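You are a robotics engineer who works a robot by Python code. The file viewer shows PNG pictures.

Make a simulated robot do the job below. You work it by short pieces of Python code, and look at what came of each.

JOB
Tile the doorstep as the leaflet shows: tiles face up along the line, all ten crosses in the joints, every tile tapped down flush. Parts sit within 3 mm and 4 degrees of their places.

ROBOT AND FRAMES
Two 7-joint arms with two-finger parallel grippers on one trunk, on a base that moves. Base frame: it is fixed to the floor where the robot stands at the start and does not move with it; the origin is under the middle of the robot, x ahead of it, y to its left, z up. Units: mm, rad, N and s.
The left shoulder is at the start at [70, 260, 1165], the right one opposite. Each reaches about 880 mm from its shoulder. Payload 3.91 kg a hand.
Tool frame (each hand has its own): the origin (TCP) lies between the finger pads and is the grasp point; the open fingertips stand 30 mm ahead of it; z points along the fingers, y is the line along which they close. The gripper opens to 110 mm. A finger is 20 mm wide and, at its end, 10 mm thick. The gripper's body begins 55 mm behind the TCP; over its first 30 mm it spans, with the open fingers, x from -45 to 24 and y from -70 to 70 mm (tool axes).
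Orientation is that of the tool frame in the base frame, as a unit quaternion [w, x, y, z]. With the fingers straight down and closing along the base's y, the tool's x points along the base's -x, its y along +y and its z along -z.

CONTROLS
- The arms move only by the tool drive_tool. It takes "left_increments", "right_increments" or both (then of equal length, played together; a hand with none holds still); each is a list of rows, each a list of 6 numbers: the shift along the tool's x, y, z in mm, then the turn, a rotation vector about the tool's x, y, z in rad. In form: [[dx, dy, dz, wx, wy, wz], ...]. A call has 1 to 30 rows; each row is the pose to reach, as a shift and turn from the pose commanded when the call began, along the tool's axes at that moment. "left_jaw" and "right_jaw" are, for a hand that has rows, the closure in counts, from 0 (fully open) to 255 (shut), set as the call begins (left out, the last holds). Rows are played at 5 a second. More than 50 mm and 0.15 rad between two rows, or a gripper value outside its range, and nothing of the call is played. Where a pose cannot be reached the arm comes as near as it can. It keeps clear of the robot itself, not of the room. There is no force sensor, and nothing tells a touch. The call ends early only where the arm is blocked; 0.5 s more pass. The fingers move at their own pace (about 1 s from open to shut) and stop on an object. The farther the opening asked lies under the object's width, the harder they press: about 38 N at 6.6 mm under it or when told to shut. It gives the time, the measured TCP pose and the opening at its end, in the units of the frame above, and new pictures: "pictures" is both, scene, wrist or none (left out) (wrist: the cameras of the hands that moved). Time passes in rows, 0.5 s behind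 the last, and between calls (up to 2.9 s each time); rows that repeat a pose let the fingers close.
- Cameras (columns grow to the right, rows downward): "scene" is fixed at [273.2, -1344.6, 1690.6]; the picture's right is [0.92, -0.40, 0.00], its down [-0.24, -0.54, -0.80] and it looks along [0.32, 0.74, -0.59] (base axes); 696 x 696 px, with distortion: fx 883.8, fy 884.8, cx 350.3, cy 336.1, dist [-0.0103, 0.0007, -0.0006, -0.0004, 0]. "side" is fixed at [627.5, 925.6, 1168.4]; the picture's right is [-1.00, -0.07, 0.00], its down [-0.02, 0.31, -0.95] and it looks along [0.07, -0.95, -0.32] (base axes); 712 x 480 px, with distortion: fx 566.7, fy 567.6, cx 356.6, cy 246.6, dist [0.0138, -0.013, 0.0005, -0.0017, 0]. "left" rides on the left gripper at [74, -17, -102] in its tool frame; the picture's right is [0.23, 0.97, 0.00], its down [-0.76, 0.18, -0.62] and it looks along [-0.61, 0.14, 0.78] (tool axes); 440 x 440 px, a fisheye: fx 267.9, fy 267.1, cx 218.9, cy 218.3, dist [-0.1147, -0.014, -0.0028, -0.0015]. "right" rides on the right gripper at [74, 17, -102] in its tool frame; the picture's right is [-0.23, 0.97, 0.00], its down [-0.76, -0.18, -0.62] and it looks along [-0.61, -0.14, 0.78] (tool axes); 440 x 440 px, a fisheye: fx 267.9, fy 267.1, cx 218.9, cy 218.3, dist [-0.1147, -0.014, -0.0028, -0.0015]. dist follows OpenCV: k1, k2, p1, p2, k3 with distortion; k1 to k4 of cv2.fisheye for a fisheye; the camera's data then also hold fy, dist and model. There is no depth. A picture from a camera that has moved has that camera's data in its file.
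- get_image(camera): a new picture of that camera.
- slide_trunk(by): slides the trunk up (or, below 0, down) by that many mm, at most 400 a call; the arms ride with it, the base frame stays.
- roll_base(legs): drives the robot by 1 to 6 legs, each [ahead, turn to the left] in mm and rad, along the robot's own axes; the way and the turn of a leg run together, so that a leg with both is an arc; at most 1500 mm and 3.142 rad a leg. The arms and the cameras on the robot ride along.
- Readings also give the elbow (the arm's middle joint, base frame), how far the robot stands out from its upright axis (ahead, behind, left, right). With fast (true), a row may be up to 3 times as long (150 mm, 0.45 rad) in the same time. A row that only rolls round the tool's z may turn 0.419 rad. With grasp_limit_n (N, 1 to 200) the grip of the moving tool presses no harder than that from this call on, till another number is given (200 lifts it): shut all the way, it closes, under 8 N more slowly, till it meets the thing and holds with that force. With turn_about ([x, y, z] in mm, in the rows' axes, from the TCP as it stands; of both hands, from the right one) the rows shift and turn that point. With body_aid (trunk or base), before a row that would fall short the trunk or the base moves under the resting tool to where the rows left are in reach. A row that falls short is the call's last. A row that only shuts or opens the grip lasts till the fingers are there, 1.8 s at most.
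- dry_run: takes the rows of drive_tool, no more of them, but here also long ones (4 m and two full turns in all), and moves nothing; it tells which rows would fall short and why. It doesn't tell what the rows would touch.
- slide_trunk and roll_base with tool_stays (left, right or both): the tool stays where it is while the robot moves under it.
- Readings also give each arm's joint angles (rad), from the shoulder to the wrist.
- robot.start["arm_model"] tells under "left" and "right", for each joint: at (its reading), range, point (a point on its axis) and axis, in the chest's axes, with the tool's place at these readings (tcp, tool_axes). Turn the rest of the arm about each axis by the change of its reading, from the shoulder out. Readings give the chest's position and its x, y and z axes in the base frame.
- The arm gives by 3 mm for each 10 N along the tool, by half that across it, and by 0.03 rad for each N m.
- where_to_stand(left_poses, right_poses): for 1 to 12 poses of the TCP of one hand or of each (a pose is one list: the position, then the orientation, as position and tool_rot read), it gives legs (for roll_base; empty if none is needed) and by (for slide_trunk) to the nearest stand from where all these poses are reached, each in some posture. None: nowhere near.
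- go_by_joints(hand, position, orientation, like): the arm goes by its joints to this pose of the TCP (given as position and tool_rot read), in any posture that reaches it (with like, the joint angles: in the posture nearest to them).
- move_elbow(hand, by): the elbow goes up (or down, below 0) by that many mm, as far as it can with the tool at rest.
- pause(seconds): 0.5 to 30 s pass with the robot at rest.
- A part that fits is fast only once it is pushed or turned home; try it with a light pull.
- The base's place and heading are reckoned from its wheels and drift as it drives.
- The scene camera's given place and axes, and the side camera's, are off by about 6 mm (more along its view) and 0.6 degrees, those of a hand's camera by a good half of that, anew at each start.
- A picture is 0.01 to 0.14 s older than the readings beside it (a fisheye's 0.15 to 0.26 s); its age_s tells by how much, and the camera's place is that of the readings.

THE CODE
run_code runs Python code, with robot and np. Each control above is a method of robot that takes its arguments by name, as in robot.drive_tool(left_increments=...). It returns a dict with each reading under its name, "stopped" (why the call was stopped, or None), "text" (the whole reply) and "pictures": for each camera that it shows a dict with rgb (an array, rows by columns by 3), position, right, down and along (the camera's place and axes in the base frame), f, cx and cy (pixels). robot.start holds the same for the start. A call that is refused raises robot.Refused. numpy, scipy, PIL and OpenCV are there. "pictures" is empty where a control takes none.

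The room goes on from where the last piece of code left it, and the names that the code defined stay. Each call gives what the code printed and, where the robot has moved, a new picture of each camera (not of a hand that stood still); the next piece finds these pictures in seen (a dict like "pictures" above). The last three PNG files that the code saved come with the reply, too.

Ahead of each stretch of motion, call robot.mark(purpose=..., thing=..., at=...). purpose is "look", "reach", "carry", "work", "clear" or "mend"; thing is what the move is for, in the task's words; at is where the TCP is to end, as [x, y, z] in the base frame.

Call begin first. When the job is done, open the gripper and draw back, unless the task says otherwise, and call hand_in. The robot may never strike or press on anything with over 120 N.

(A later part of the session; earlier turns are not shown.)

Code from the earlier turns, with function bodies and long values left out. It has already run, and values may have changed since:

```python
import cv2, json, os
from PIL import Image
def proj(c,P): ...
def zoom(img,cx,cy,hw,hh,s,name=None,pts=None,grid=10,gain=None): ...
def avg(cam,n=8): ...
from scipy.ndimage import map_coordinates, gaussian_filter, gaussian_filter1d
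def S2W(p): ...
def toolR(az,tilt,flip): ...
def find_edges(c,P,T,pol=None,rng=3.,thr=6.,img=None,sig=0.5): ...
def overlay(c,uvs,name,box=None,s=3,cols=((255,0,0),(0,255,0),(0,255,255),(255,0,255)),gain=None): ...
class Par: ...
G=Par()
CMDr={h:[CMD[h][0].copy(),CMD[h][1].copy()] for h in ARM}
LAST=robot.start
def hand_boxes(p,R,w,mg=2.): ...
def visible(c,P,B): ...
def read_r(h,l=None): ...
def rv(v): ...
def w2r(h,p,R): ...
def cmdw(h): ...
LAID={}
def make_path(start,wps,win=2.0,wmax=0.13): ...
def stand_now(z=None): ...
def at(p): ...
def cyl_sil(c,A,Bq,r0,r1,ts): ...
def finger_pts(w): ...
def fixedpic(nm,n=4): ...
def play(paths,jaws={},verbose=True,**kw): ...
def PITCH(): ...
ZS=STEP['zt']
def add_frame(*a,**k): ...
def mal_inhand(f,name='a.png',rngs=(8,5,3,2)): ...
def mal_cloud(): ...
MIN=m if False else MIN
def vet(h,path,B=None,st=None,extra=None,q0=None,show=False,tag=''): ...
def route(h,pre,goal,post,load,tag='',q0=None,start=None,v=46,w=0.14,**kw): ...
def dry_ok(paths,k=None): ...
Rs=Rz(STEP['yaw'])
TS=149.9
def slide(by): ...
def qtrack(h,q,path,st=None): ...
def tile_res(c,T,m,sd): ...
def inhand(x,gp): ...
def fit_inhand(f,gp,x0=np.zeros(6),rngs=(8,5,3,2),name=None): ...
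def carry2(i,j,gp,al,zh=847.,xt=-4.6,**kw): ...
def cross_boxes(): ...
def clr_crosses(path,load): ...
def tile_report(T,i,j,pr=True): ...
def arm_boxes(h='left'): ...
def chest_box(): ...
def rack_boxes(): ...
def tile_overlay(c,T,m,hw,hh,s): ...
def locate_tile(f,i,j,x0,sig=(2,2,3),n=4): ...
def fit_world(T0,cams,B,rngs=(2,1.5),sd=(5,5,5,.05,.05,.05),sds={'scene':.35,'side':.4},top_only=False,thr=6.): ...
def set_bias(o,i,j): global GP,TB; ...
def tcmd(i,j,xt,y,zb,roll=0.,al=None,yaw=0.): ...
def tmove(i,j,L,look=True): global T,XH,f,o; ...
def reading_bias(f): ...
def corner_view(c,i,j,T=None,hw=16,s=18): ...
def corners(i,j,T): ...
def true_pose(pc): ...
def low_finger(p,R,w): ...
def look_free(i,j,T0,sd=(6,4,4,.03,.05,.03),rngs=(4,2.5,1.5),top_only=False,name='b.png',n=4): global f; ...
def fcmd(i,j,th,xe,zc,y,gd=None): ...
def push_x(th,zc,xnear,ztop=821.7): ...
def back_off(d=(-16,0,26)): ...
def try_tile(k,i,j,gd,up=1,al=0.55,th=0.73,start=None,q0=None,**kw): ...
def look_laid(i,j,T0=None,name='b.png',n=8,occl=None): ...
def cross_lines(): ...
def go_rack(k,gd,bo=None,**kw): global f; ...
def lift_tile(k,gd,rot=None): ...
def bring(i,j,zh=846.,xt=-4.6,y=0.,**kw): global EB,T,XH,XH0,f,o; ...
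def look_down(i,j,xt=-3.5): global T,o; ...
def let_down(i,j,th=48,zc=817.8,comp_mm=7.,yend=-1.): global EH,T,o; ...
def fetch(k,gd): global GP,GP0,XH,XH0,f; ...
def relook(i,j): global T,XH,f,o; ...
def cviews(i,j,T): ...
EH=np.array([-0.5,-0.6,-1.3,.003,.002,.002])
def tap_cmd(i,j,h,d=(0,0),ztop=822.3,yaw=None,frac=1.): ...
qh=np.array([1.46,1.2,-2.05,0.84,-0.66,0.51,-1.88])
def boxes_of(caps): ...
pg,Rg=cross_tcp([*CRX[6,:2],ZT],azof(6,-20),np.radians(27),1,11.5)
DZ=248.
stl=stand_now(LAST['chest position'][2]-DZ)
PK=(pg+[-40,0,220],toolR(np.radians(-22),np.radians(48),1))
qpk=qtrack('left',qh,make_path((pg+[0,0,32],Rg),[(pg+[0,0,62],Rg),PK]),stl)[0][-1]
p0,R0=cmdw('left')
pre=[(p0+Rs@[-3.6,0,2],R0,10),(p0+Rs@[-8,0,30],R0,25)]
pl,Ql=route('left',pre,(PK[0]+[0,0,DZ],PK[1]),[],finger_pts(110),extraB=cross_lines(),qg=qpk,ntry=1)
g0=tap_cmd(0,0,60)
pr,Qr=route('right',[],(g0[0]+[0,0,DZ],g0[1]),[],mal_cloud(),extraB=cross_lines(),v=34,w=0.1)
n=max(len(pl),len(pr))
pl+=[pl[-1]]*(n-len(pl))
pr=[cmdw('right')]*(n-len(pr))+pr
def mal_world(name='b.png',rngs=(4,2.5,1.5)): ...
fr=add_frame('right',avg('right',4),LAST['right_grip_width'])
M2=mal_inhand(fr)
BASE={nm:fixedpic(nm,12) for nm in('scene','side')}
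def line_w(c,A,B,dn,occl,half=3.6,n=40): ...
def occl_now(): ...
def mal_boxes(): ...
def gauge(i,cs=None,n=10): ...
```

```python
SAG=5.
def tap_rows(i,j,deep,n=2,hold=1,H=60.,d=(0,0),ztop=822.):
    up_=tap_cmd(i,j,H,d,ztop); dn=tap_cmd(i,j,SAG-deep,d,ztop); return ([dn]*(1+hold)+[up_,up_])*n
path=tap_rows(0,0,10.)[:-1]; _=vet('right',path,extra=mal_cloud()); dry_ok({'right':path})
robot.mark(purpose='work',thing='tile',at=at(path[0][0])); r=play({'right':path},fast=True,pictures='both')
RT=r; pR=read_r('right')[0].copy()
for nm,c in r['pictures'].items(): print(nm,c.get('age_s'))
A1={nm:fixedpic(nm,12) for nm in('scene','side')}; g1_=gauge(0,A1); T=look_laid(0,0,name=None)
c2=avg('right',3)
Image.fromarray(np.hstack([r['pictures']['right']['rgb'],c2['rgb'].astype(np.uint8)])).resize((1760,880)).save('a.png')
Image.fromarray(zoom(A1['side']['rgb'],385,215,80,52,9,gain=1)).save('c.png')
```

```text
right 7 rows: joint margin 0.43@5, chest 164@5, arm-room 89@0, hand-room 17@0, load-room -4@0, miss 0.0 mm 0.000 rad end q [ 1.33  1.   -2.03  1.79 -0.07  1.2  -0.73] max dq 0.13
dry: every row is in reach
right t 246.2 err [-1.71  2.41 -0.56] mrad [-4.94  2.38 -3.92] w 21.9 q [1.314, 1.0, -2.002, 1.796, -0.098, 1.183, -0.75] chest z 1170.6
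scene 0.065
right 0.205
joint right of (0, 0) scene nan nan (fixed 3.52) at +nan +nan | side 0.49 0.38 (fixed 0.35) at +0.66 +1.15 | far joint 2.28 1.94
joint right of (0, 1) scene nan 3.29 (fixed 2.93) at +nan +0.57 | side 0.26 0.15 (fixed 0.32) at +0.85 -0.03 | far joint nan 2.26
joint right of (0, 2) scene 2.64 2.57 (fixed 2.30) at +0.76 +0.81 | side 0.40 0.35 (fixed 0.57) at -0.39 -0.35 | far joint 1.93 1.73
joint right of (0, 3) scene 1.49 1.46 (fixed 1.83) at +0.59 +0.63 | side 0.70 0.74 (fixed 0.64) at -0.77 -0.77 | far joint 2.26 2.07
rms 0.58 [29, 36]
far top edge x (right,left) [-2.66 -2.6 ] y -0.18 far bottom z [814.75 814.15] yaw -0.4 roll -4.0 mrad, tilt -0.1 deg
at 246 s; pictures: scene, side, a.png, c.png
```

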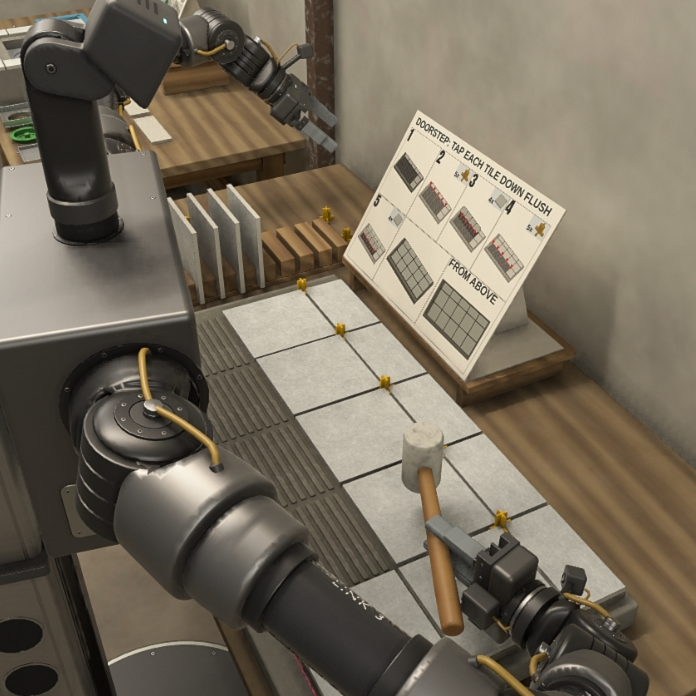

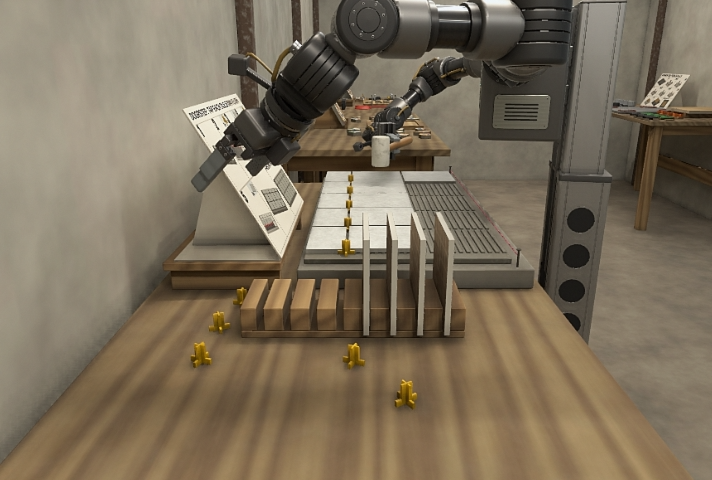

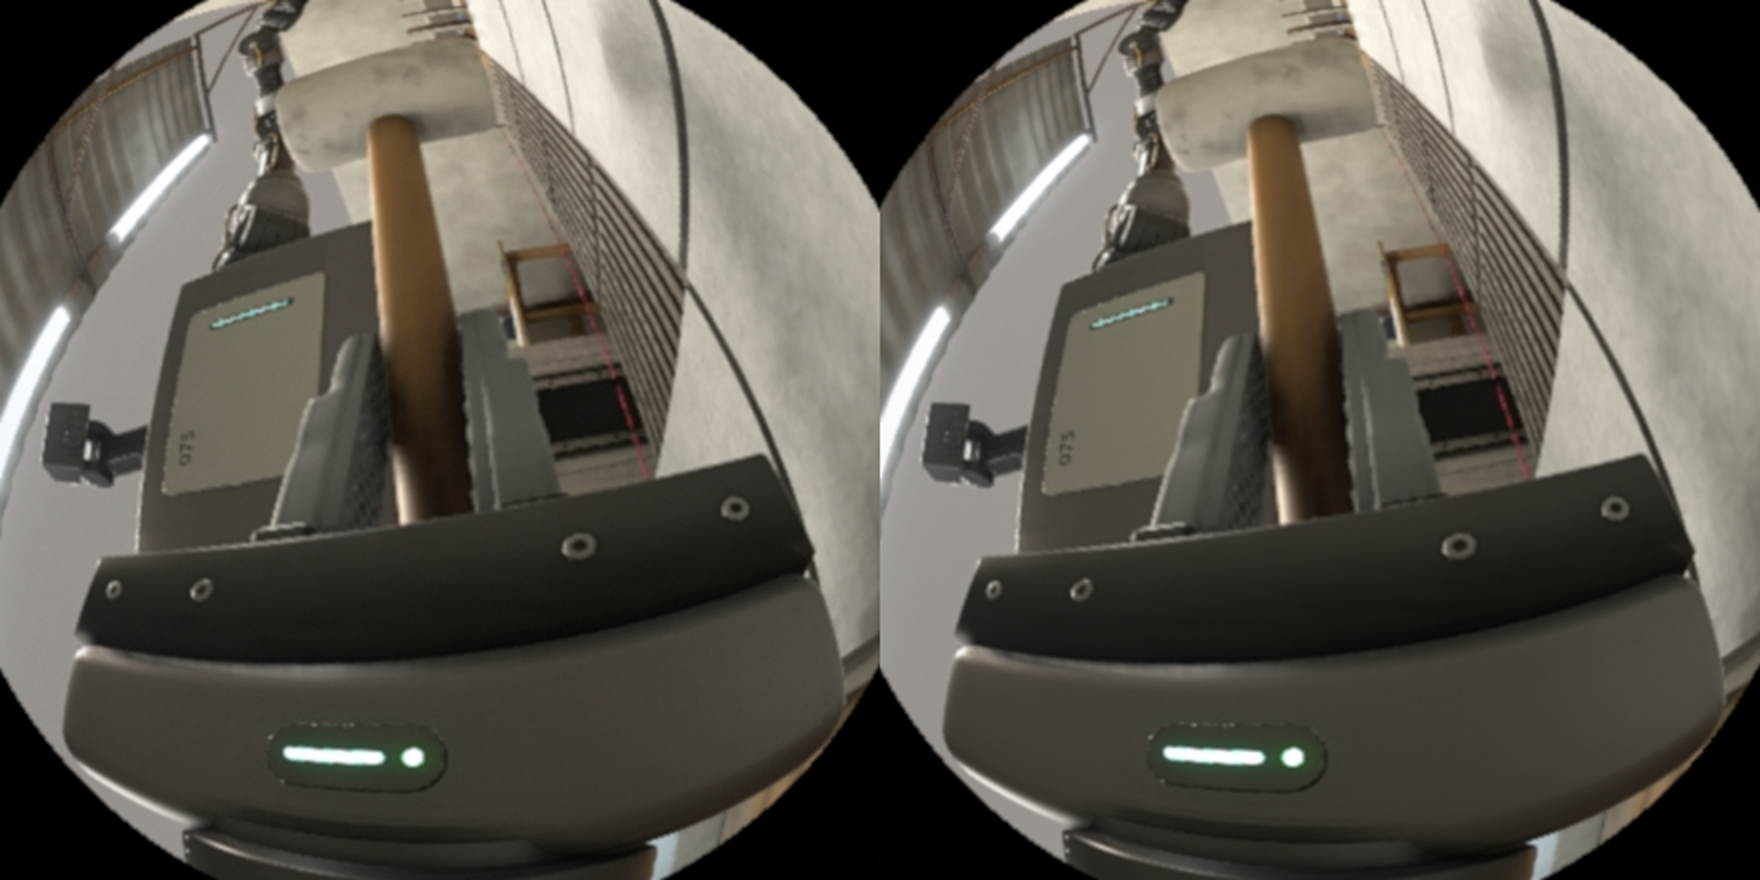

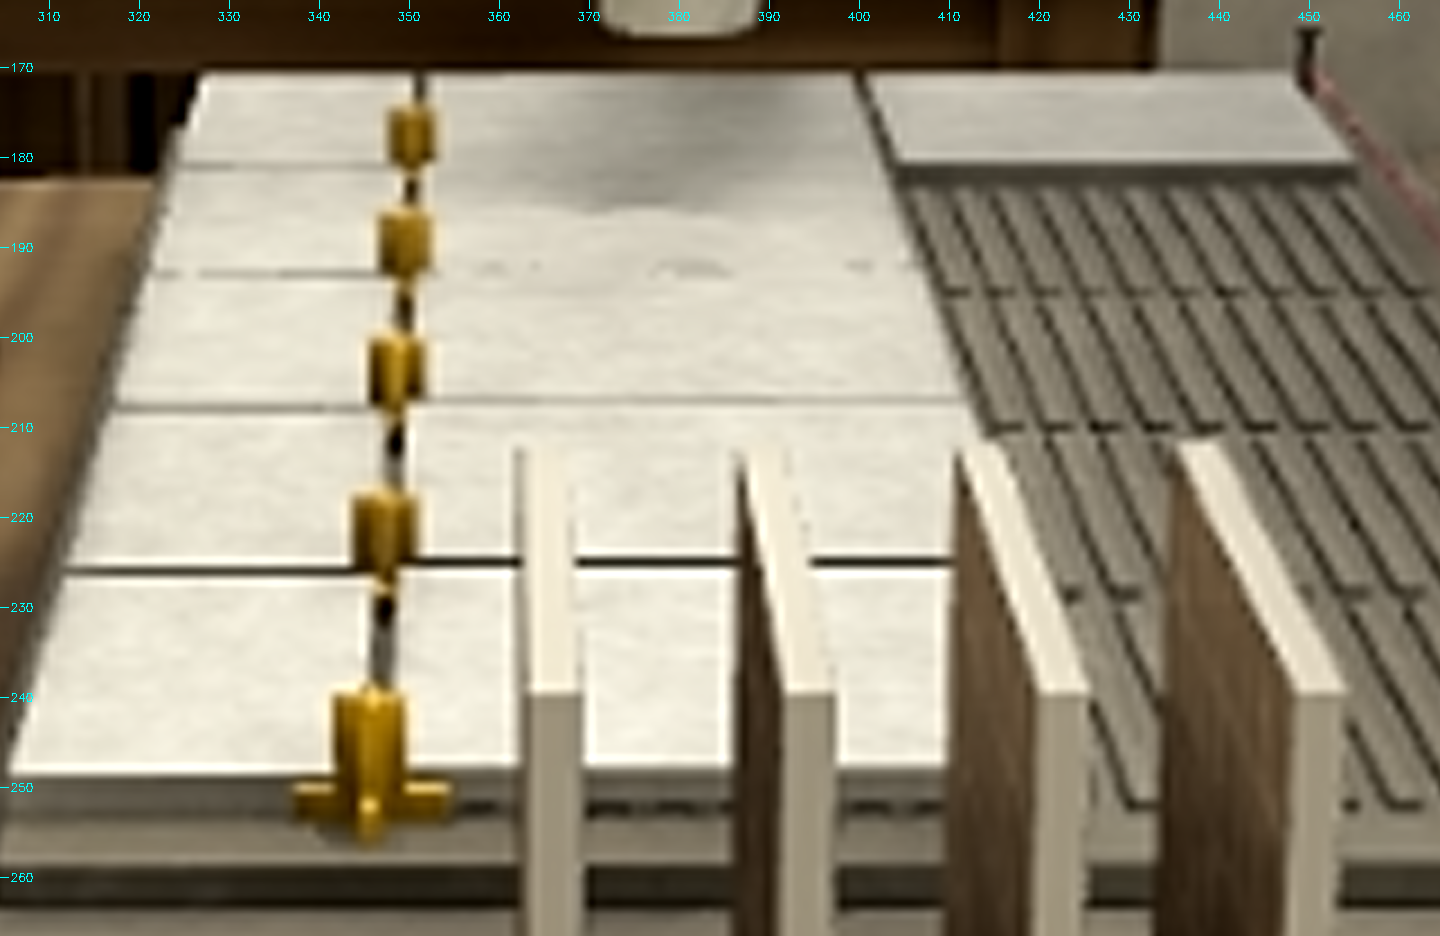

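```python
def shift_between(a,b,box):
    ga=np.asarray(a,np.float32).mean(2); gb=np.asarray(b,np.float32).mean(2); m=np.zeros(ga.shape,np.uint8); m[box[1]:box[3],box[0]:box[2]]=1
    W=np.eye(2,3,dtype=np.float32); cc,W=cv2.findTransformECC(ga,gb,W,cv2.MOTION_TRANSLATION,(3,100,1e-6),m,1); return W[:,2]
for box in((70,130,130,250),(250,120,300,230),(15,195,70,245),(140,20,250,90),(180,90,220,160),(150,270,380,400)):
    print(box,shift_between(RT['pictures']['right']['rgb'],c2['rgb'],box),shift_between(fr['c']['rgb'],c2['rgb'],box))
r_=robot.get_image(camera='side'); print(r_['right_position'] if 'right_position' in r_ else r_.keys(), RT['right_position'])
d=np.abs(A1['scene']['rgb'].astype(float)-BASE['scene']['rgb']*A1['scene']['rgb'].mean()/BASE['scene']['rgb'].mean()).mean(2)
Image.fromarray(np.clip(d[380:640,280:560]*10,0,255).astype(np.uint8)).resize((1120,1040)).save('c.png')
```

```text
(70, 130, 130, 250) [-0.    0.01] [-1.38  0.32]
(250, 120, 300, 230) [-0. -0.] [-0.53  0.45]
(15, 195, 70, 245) [ 0. -0.] [-1.16  0.11]
(140, 20, 250, 90) [0. 0.] [-1.08 -0.01]
(180, 90, 220, 160) [-0.01  0.  ] [-0.94  0.31]
(150, 270, 380, 400) [ 0.01 -0.  ] [ 0.02 -0.  ]
dict_keys(['stopped', 'text', 'taken', 'pictures']) [618.1, -801.5, 918.4]
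at 246 s; pictures: c.png
```

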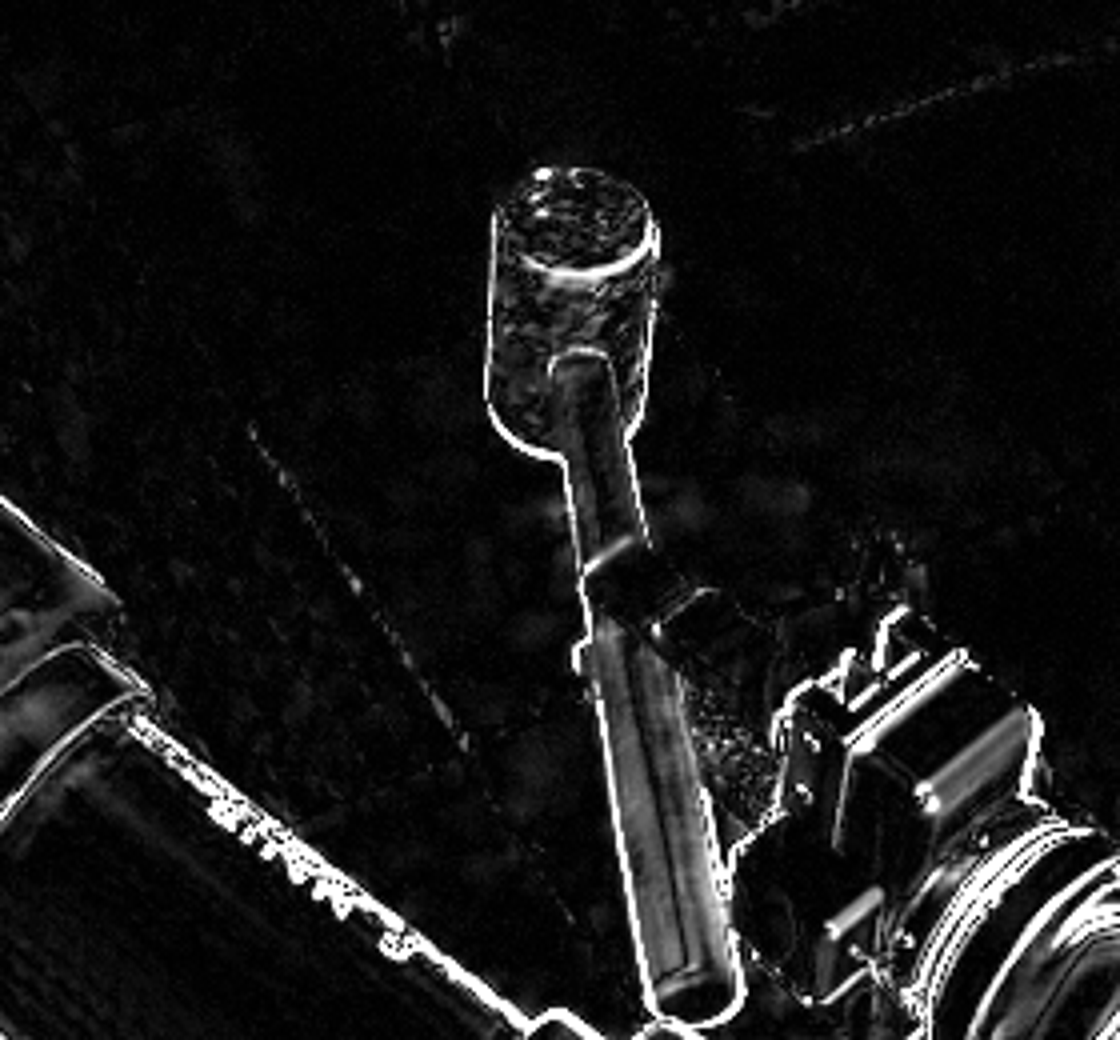

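```python
c3=avg('right',3)
for box in((70,130,130,250),(250,120,300,230),(15,195,70,245),(140,20,250,90)):
    print(box,shift_between(RT['pictures']['right']['rgb'],c3['rgb'],box))
print(c3['position'],RT['pictures']['right']['position'],c2['position'])
print(RT['text'])
print(np.array(robot.start['pictures']['right']['position']))
```

```text
(70, 130, 130, 250) [-0.  0.]
(250, 120, 300, 230) [-0.  0.]
(15, 195, 70, 245) [ 0. -0.]
(140, 20, 250, 90) [0. 0.]
[ 717.9 -876.8  898.2] [ 717.9 -876.8  898.2] [ 717.9 -876.8  898.2]
t: 246.2
left_position: [841.6, 116.1, 1019.1]
left_tool_rot: [0.08, 0.896, -0.182, 0.397]
left_grip_width: 109.7
left_joint angles: [0.737, 1.672, -0.754, 1.304, -0.81, 0.483, -1.941]
left_elbow: [438.6, 80.9, 1196.8]
right_position: [618.1, -801.5, 918.4]
right_tool_rot: [0.702, -0.695, -0.108, 0.11]
right_grip_width: 21.9
right_joint angles: [1.314, 1.0, -2.002, 1.796, -0.098, 1.183, -0.75]
right_elbow: [482.5, -1138.2, 1099.3]
right joints allow a turn about the tool's z of: [4.189, -2.443]
trunk travel left (down, up): [-680.0, 260.0]
robot x, y, heading: [274.0, -538.4, -0.137]
stands out: [524.0, 284.0, 818.0, 642.0]
chest position: [275.7, -541.7, 1170.6]
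chest axes: [[0.9903, -0.1393, -0.0004], [0.1393, 0.9903, -0.0001], [0.0004, 0.0, 1.0]]
[ 292.8 -103.3 1182.2]
at 246 s; pictures: none, as the robot has not moved
```

```python
def tap_rows(i,j,deep,n=2,H=110.,d=(0,0),ztop=822.):
    up_=tap_cmd(i,j,H,d,ztop); dn=tap_cmd(i,j,SAG-deep,d,ztop); return [up_,up_,dn,dn]*n+[up_]
def diffpic(a,b,box,s=4,k=10):
    d=(a['rgb'].astype(float)*b['rgb'].mean()/a['rgb'].mean()-b['rgb']).mean(2); return cv2.resize(np.clip(128+d[box[1]:box[3],box[0]:box[2]]*k,0,255).astype(np.uint8),None,fx=s,fy=s,interpolation=cv2.INTER_CUBIC)
SAG=4.
path=tap_rows(0,0,17.); _=vet('right',path,extra=mal_cloud()); dry_ok({'right':path})
robot.mark(purpose='work',thing='tile',at=at(path[2][0])); r=play({'right':path},fast=True)
A2={nm:fixedpic(nm,12) for nm in('scene','side')}; g1_=gauge(0,A2); T=look_laid(0,0,name=None)
c4=avg('right',3); print('mallet in grip',shift_between(c3['rgb'],c4['rgb'],(180,60,220,160)))
Image.fromarray(diffpic(A2['scene'],BASE['scene'],(280,380,560,640),4,4)).save('a.png')
Image.fromarray(zoom(A2['side']['rgb'],385,215,80,52,9,gain=1)).save('c.png')
```

```text
right 9 rows: joint margin 0.45@6, chest 164@7, arm-room 89@3, hand-room 14@2, load-room -12@2, miss 0.0 mm 0.000 rad end q [ 1.25  1.03 -1.9   1.81  0.02  1.27 -0.69] max dq 0.26
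dry: every row is in reach
right t 249.3 err [-4.59  3.95  1.08] mrad [-4.46  2.2   2.52] w 22.0 q [1.236, 1.035, -1.878, 1.824, -0.005, 1.258, -0.702] chest z 1170.8
joint right of (0, 0) scene nan nan (fixed nan) at +nan +nan | side 0.71 0.56 (fixed 0.37) at +0.57 +0.59 | far joint 2.53 2.20
joint right of (0, 1) scene 3.46 3.62 (fixed 2.99) at +0.38 +0.38 | side 0.06 0.04 (fixed 0.30) at +1.37 +0.51 | far joint nan nan
joint right of (0, 2) scene 2.65 2.57 (fixed nan) at +0.76 +0.81 | side 0.36 0.34 (fixed 0.56) at -0.38 -0.36 | far joint 1.92 1.73
joint right of (0, 3) scene 1.48 1.47 (fixed 1.83) at +0.59 +0.63 | side 0.71 0.74 (fixed 0.64) at -0.77 -0.77 | far joint 2.24 2.07
rms 0.72 [33, 33]
far top edge x (right,left) [-2.86 -2.34] y -0.93 far bottom z [813.95 813.74] yaw -3.5 roll -1.4 mrad, tilt -0.1 deg
mallet in grip [ 1.98 -2.44]
at 249 s; pictures: scene, right, side, a.png, c.png
```

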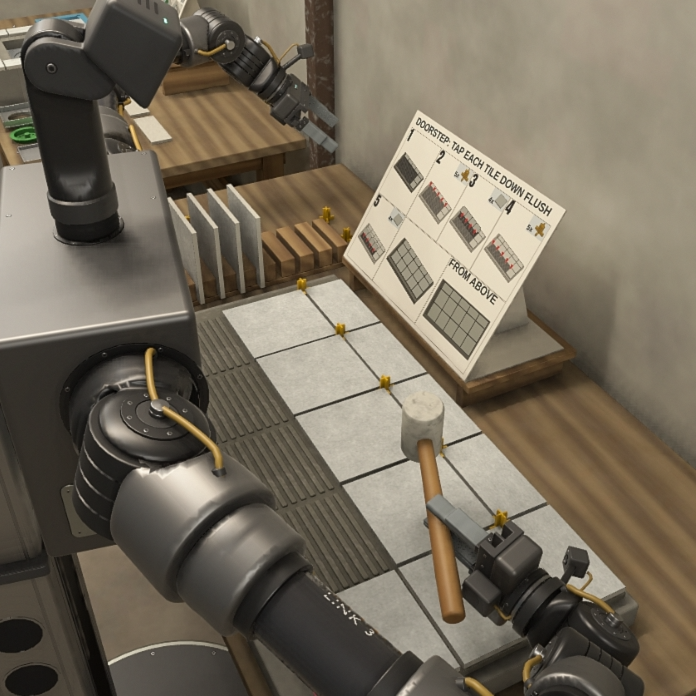

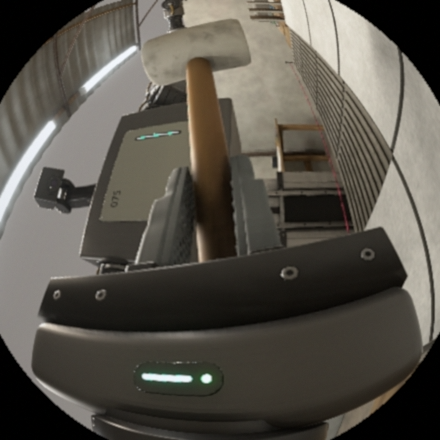

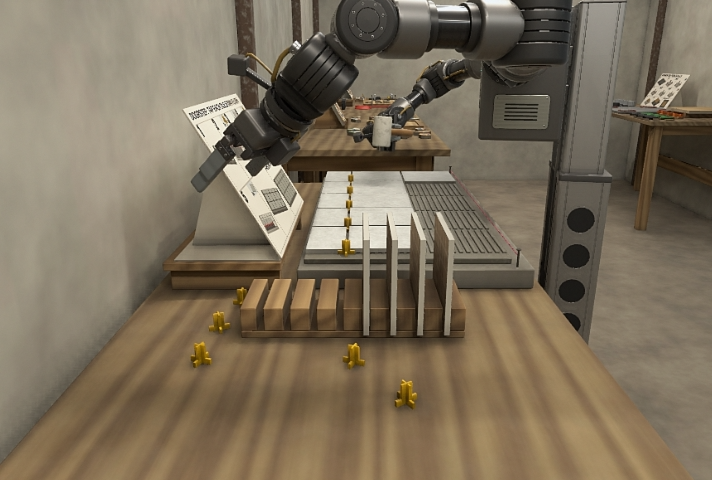

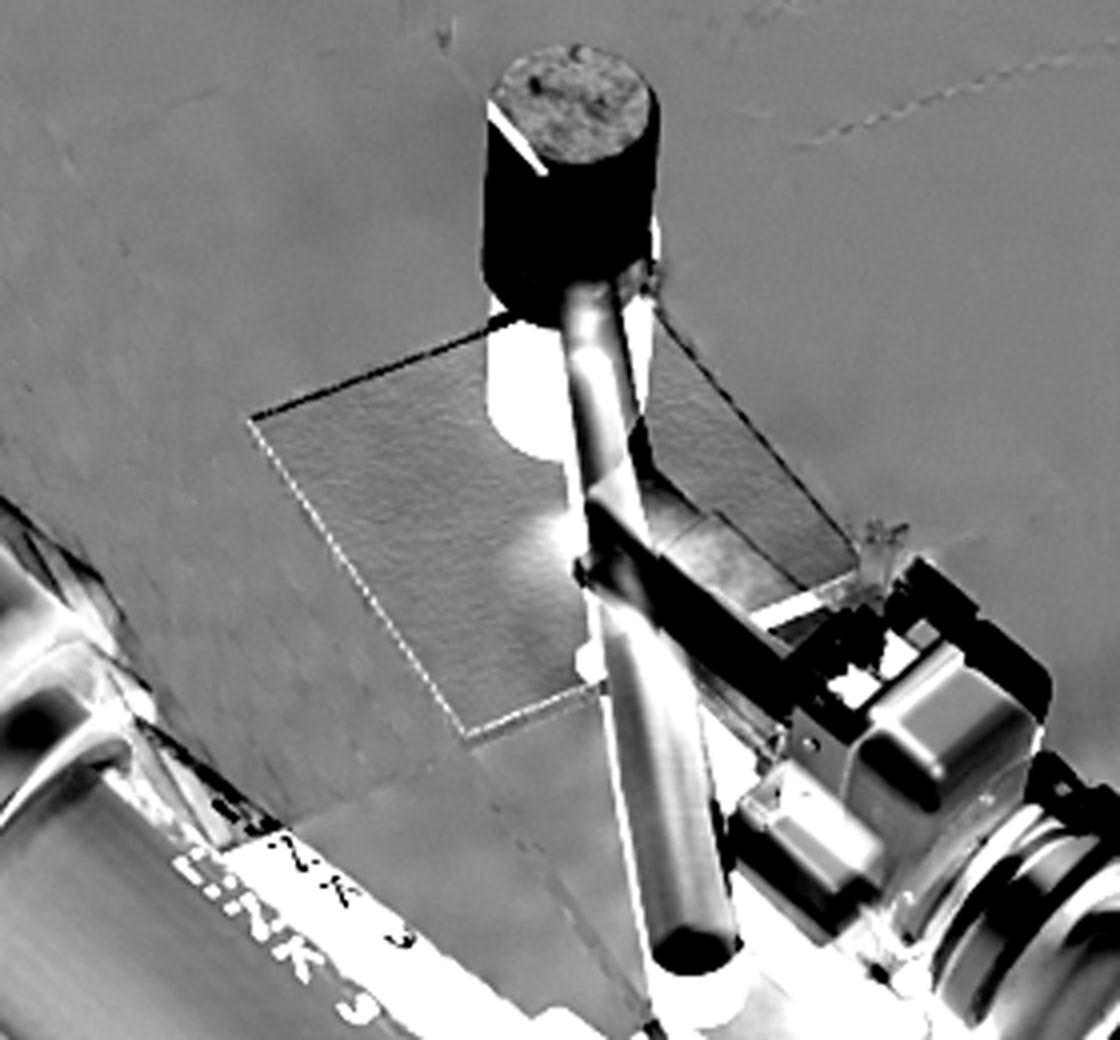

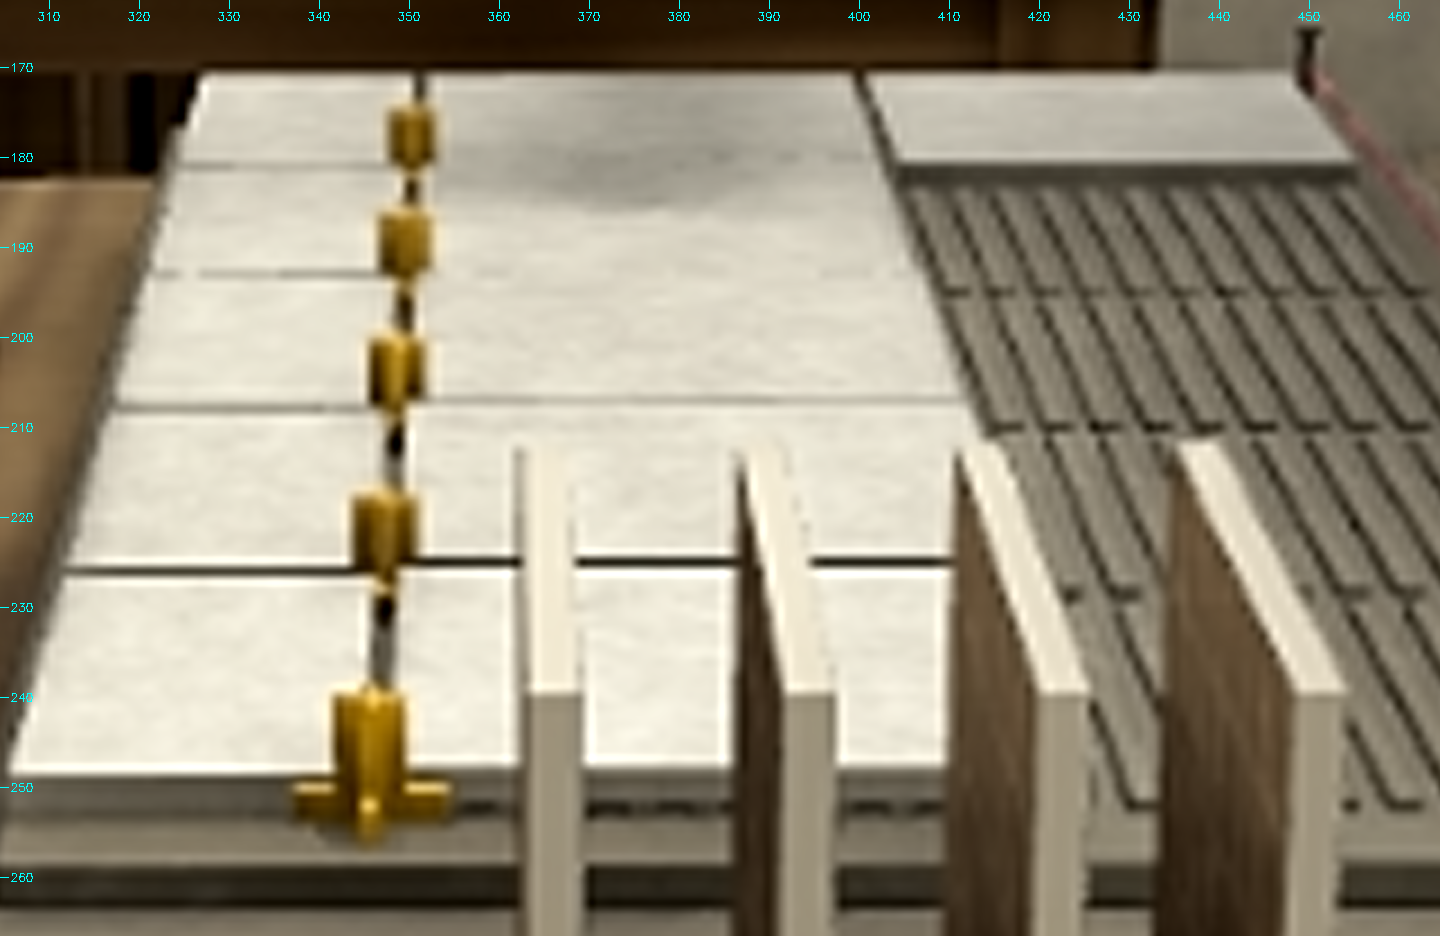

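```python
from scipy.ndimage import gaussian_filter
def tile_shift(i,j,Ca,Cb,Ba,Bb,m=9):
    "image shift of the tile's face between two scene pictures, given as sinking and as a sideways rest"
    T=LAID[i,j]; g=np.linspace(-TS/2+m,TS/2-m,70); P=np.array([[a,b,4] for a in g for b in g])@T[1].T+T[0]; c=Ca['scene']; ok=visible(c,P,Ba)&visible(c,P,Bb)
    for d in([9,0,0],[-9,0,0],[0,9,0],[0,-9,0]): ok&=visible(c,P+d,Ba)&visible(c,P+d,Bb)
    uv=proj(c,P[ok]); hp=lambda C:(lambda g:gaussian_filter(g,.5)-gaussian_filter(g,1.6))(np.log(np.asarray(C['scene']['rgb'],float).mean(2)+1)); a=hp(Ca); b=hp(Cb); S=lambda im,p:map_coordinates(im,[p[:,1],p[:,0]],order=3)
    s=np.zeros(2)
    for _ in range(12):
        r=S(b,uv+s/2)-S(a,uv-s/2); J=np.stack([(S(b,uv+s/2+e)-S(b,uv+s/2-e)+S(a,uv-s/2+e)-S(a,uv-s/2-e))/1. for e in(np.array([.25,0]),np.array([0,.25]))],1); w=1/(1+(r/(2*np.median(np.abs(r))+1e-6))**2); s=s-np.linalg.solve((J*w[:,None]).T@J,(J*w[:,None]).T@r)
    p=P[ok].mean(0); D=np.stack([(proj(c,p+e)-proj(c,p))[0] for e in(np.array([0,0,-1.]),Rs[:,0],Rs[:,1])],1)
    z,x=np.linalg.solve(D[:,:2],s); print((i,j),'shift px',s.round(3),'n',ok.sum(),'-> sunk %.2f, x %.2f (y=0); pure sinking would be'%(z,x),D[:,0].round(2),'per mm; x',D[:,1].round(2),'y',D[:,2].round(2)); return z
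B2=occl_now(); cur=CMDr['right']; CMDr['right']=list(w2r('right',*tap_cmd(0,0,60))); B1=occl_now(); CMDr['right']=cur
tile_shift(0,0,BASE,A1,B1,B1); tile_shift(0,0,BASE,A2,B1,B2); tile_shift(0,2,BASE,A2,B1,B2)
fr=add_frame('right',avg('right',4),LAST['right_grip_width']); M3=mal_inhand(fr); print(M3['p']-MIN['p'],M2['p']-MIN['p']); XM=mal_world()
```

```text
(0, 0) shift px [0. 0.] n 1193 -> sunk 0.01, x 0.00 (y=0); pure sinking would be [-0.02  0.52] per mm; x [ 0.66 -0.25] y [-0.37 -0.5 ]
(0, 0) shift px [-0.01  0.4 ] n 1063 -> sunk 0.76, x -0.00 (y=0); pure sinking would be [-0.02  0.52] per mm; x [ 0.66 -0.26] y [-0.36 -0.5 ]
(0, 2) shift px [ 0. -0.] n 4895 -> sunk 0.00, x 0.01 (y=0); pure sinking would be [0.02 0.5 ] per mm; x [ 0.57 -0.18] y [-0.27 -0.35]
mallet in hand: turn deg [-10.76  -1.62   0.02] head shift [  2.91  -0.61 -18.67] rms 0.83
[ 0.18  2.19 -0.85] [ 0.92  3.18 -4.66]
head error (step axes) [-3.03  1.87 -3.57] [ -0.2  -28.61  -4.39] rms 0.56
at 249 s; pictures: a.png, b.png
```

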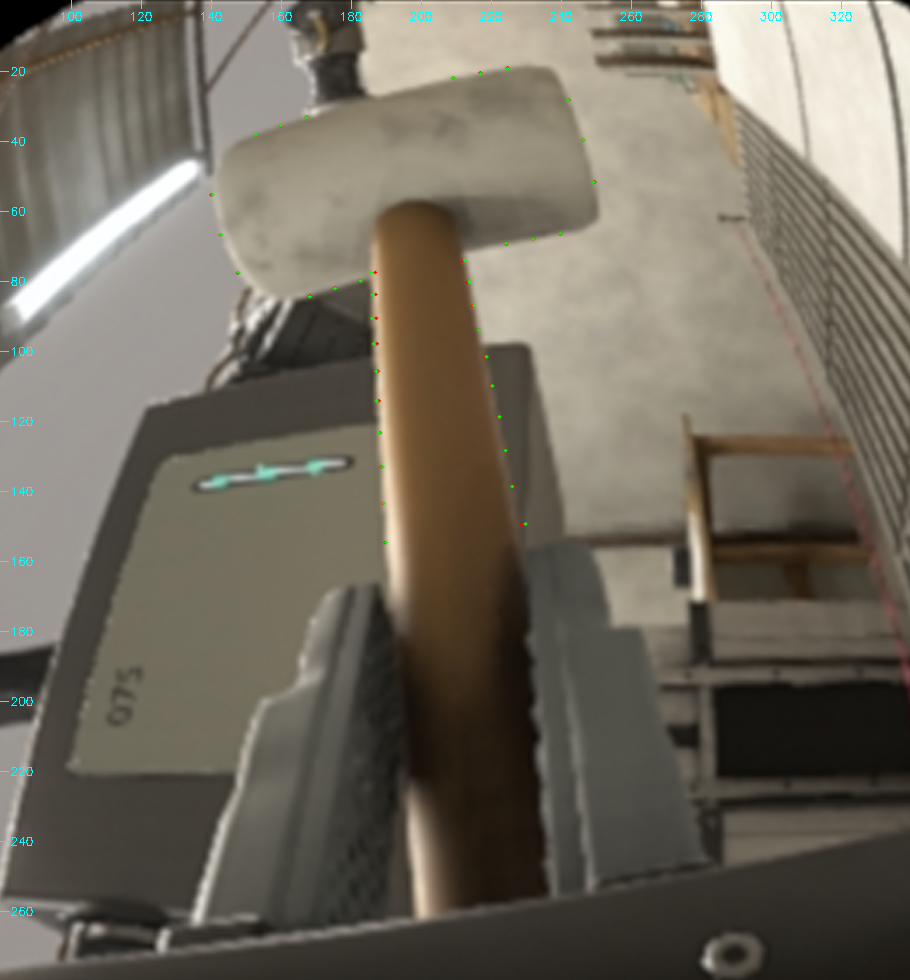

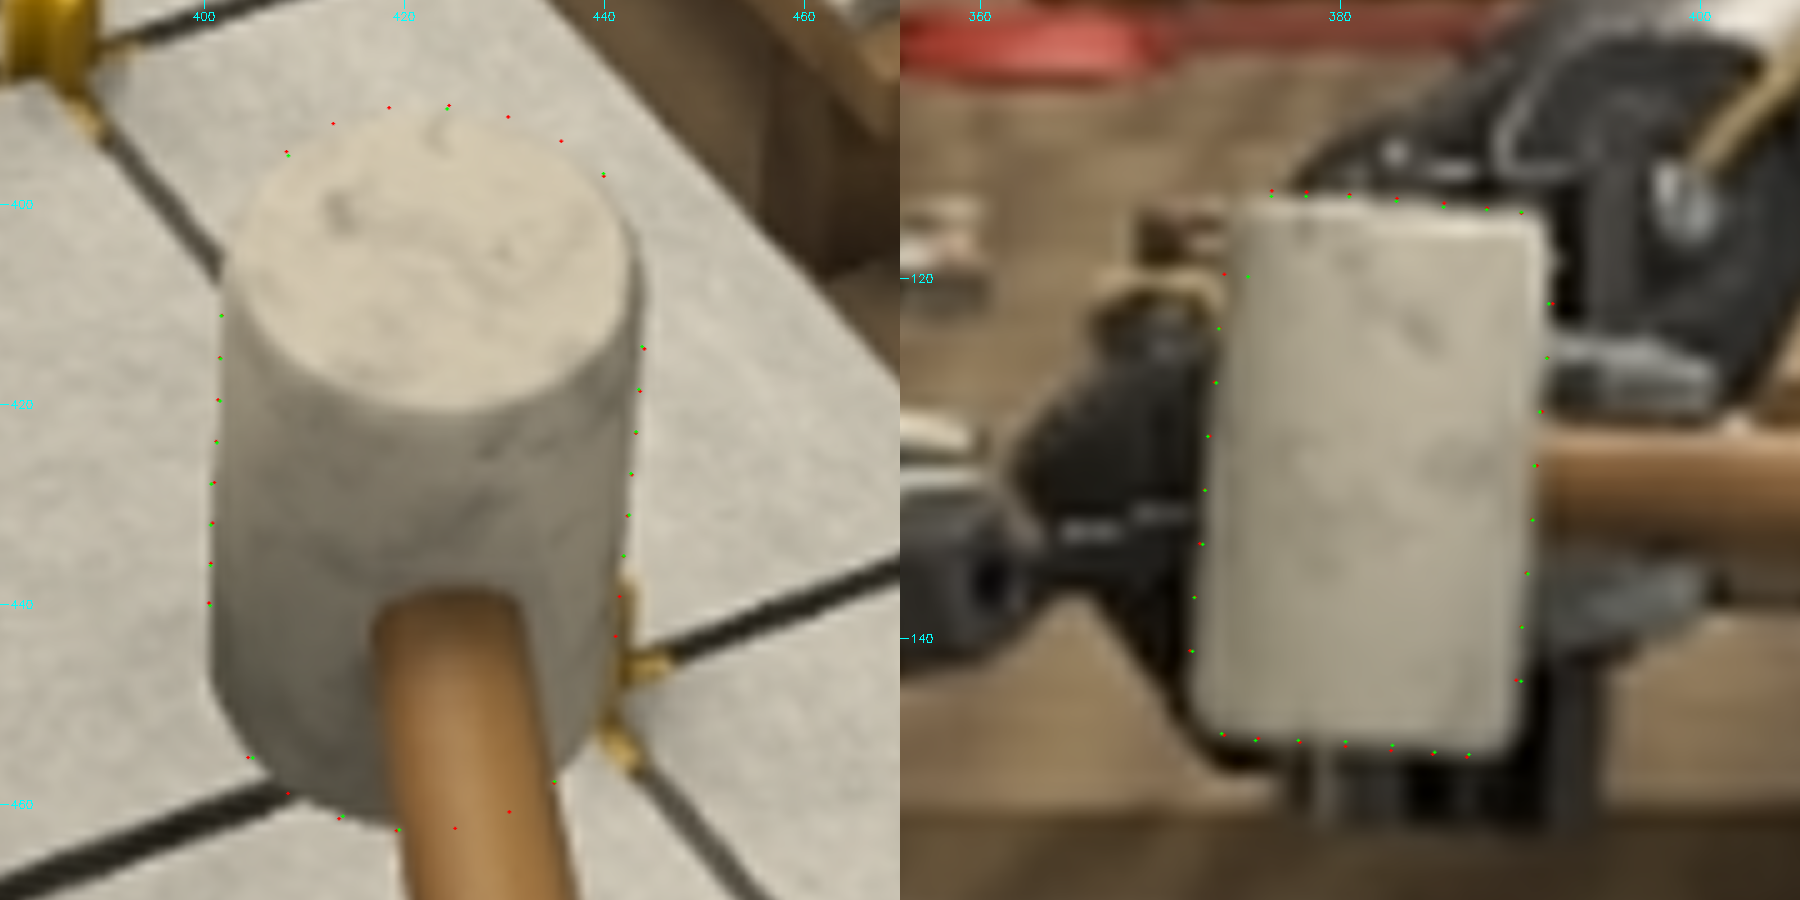

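```python
def sunk(i,j,ref,n=12):
    A={nm:fixedpic(nm,n) for nm in('scene','side')}; z=tile_shift(i,j,ref[0],A,ref[1],occl_now()); return A,z
REF0=(BASE,B1)
path=tap_rows(0,0,17.,n=4)[2:]; dry_ok({'right':path})
robot.mark(purpose='work',thing='tile',at=at(path[0][0])); r=play({'right':path},fast=True)
A3,z=sunk(0,0,REF0); g1_=gauge(0,A3); T=look_laid(0,0,name=None)
Image.fromarray(zoom(A3['side']['rgb'],385,215,80,52,9,gain=1)).save('c.png')
```

```text
dry: every row is in reach
right t 253.0 err [-5.56 -4.2  -0.02] mrad [-4.8   8.26 -0.02] w 22.0 q [1.267, 1.047, -1.941, 1.822, 0.052, 1.272, -0.675] chest z 1168.7
(0, 0) shift px [-0.06  0.64] n 1063 -> sunk 1.19, x -0.06 (y=0); pure sinking would be [-0.02  0.52] per mm; x [ 0.66 -0.26] y [-0.36 -0.5 ]
joint right of (0, 0) scene nan nan (fixed nan) at +nan +nan | side 0.77 0.58 (fixed 0.37) at +0.53 +0.58 | far joint 2.71 2.38
joint right of (0, 1) scene 3.73 3.80 (fixed 2.99) at +0.25 +0.28 | side 0.05 0.02 (fixed 0.31) at +1.94 +0.98 | far joint nan nan
joint right of (0, 2) scene 2.64 2.57 (fixed nan) at +0.76 +0.82 | side 0.37 0.34 (fixed 0.55) at -0.39 -0.35 | far joint 1.90 1.72
joint right of (0, 3) scene 1.50 1.48 (fixed 1.83) at +0.59 +0.63 | side 0.72 0.75 (fixed 0.65) at -0.77 -0.77 | far joint 2.25 2.07
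rms 0.64 [33, 37]
far top edge x (right,left) [-2.37 -2.79] y 0.44 far bottom z [812.86 812.99] yaw 2.8 roll 0.9 mrad, tilt -0.3 deg
at 253 s; pictures: scene, right, side, c.png
```

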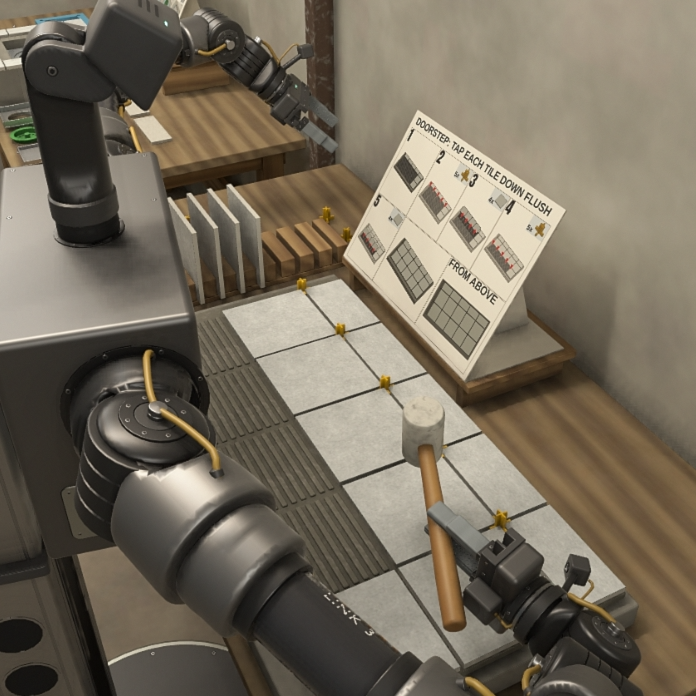

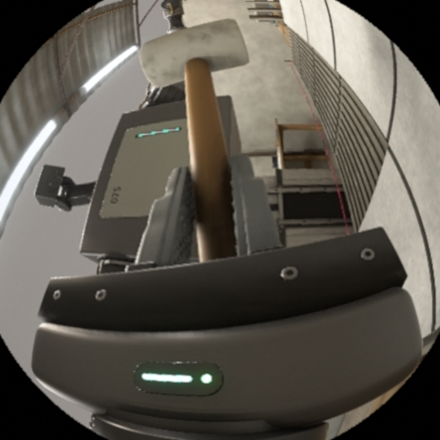

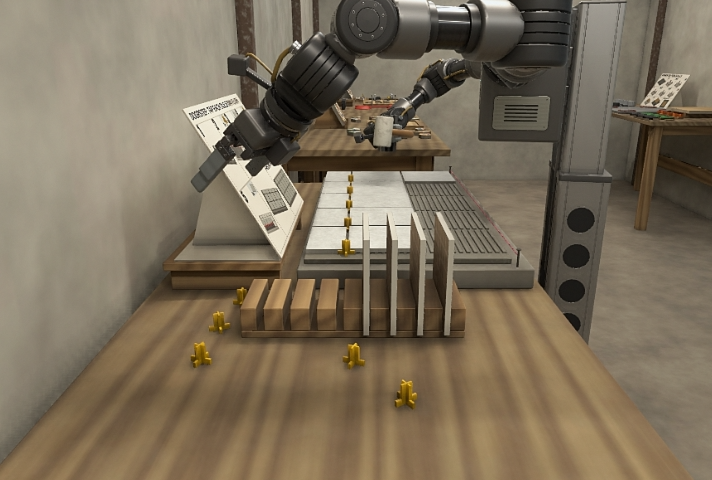

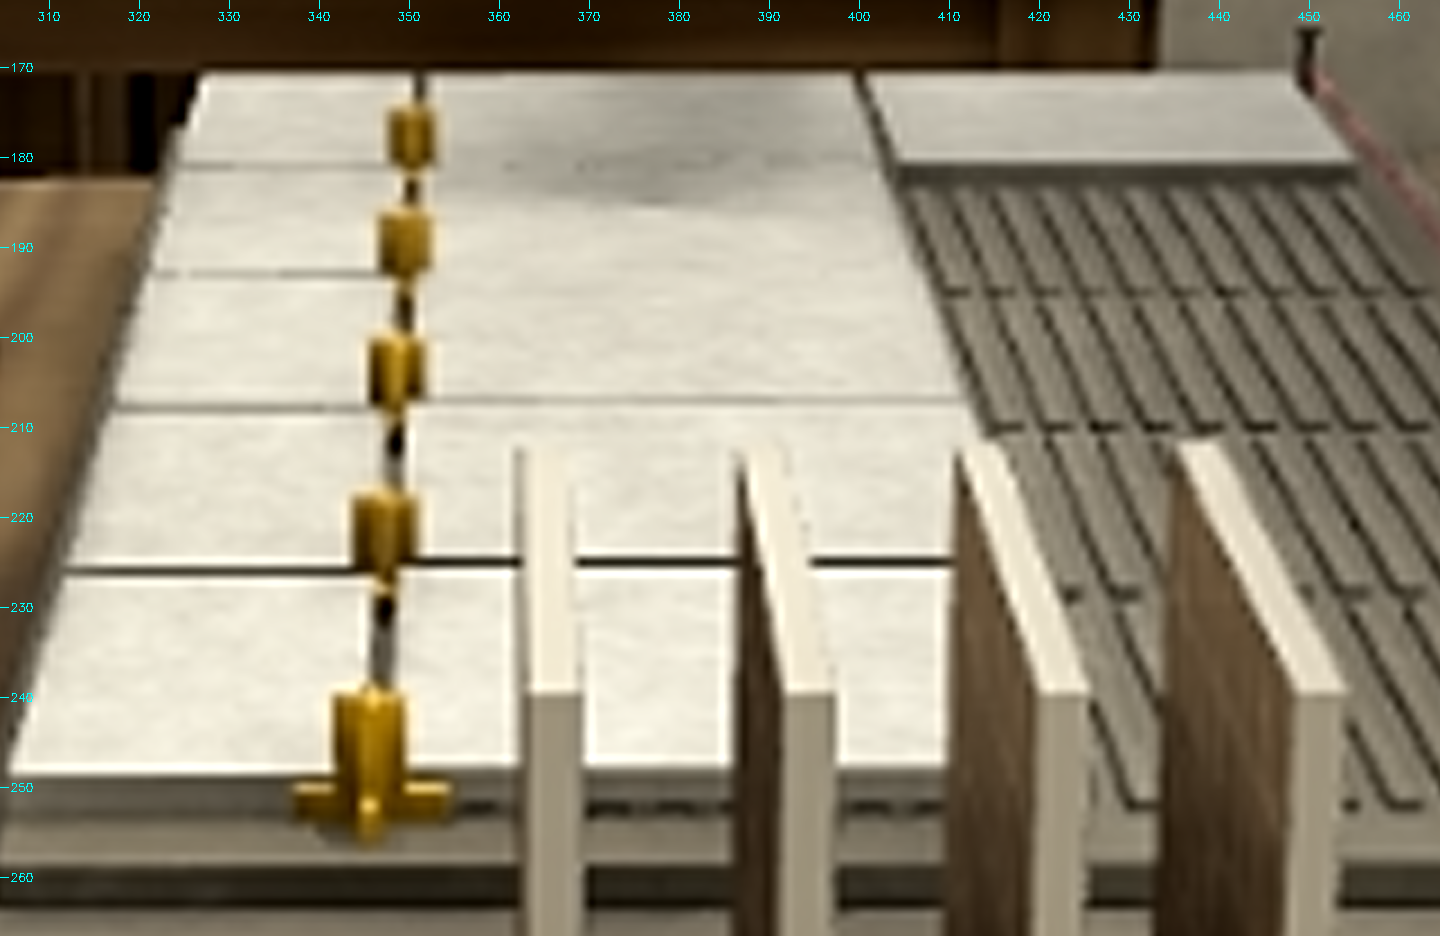

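```python
S3=fixedpic('side',24)
ims=[]
for c in(BASE['side'],A2['side'],S3):
    g=(np.asarray(c['rgb'],float)/255)**2.2@[.3,.5,.2]; hp=g/gaussian_filter(g,(2.0,0.1)); im=np.clip(200+(hp-1)*600,0,255); ims.append(zoom(np.dstack([im]*3),385,186,70,14,11))
Image.fromarray(np.vstack(ims)).save('c.png')
for x in(60,20,-20,-80,-140,-200,-290): print(x,proj(S3,S2W([x,-2.65,ZS]))[0].round(2),proj(S3,S2W([x,2.65,ZS]))[0].round(2))
g=(np.asarray(S3['rgb'],float)/255)**2.2@[.3,.5,.2]
for u0,u1 in((328,337),(337,346),(355,365),(365,377),(377,389),(389,400)): print(u0,u1,(g[176:186,u0:u1].mean(1)*100).round(1))
```

```text
60 [330.06 180.58] [329.97 180.96]
20 [343.68 180.58] [343.63 180.96]
-20 [357.31 180.58] [357.3  180.95]
-80 [377.74 180.57] [377.8  180.95]
-140 [398.18 180.56] [398.3  180.94]
-200 [418.62 180.56] [418.8  180.93]
-290 [449.3  180.54] [449.57 180.92]
328 337 [56.6 56.7 56.5 55.6 56.4 40.  53.2 54.6 56.3 58.5]
337 346 [56.9 56.3 55.4 53.  55.3 42.2 53.9 54.9 56.9 56.9]
355 365 [44.6 44.8 42.9 39.3 39.1 38.  39.4 39.9 44.7 49.6]
365 377 [38.  36.8 35.7 33.4 30.6 30.4 31.9 31.2 34.6 41.9]
377 389 [32.  31.5 31.8 29.4 29.5 29.2 32.1 33.2 35.5 37.9]
389 400 [36.5 37.5 36.6 35.4 32.8 36.1 40.  42.1 46.5 47.4]
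at 253 s; pictures: c.png
```

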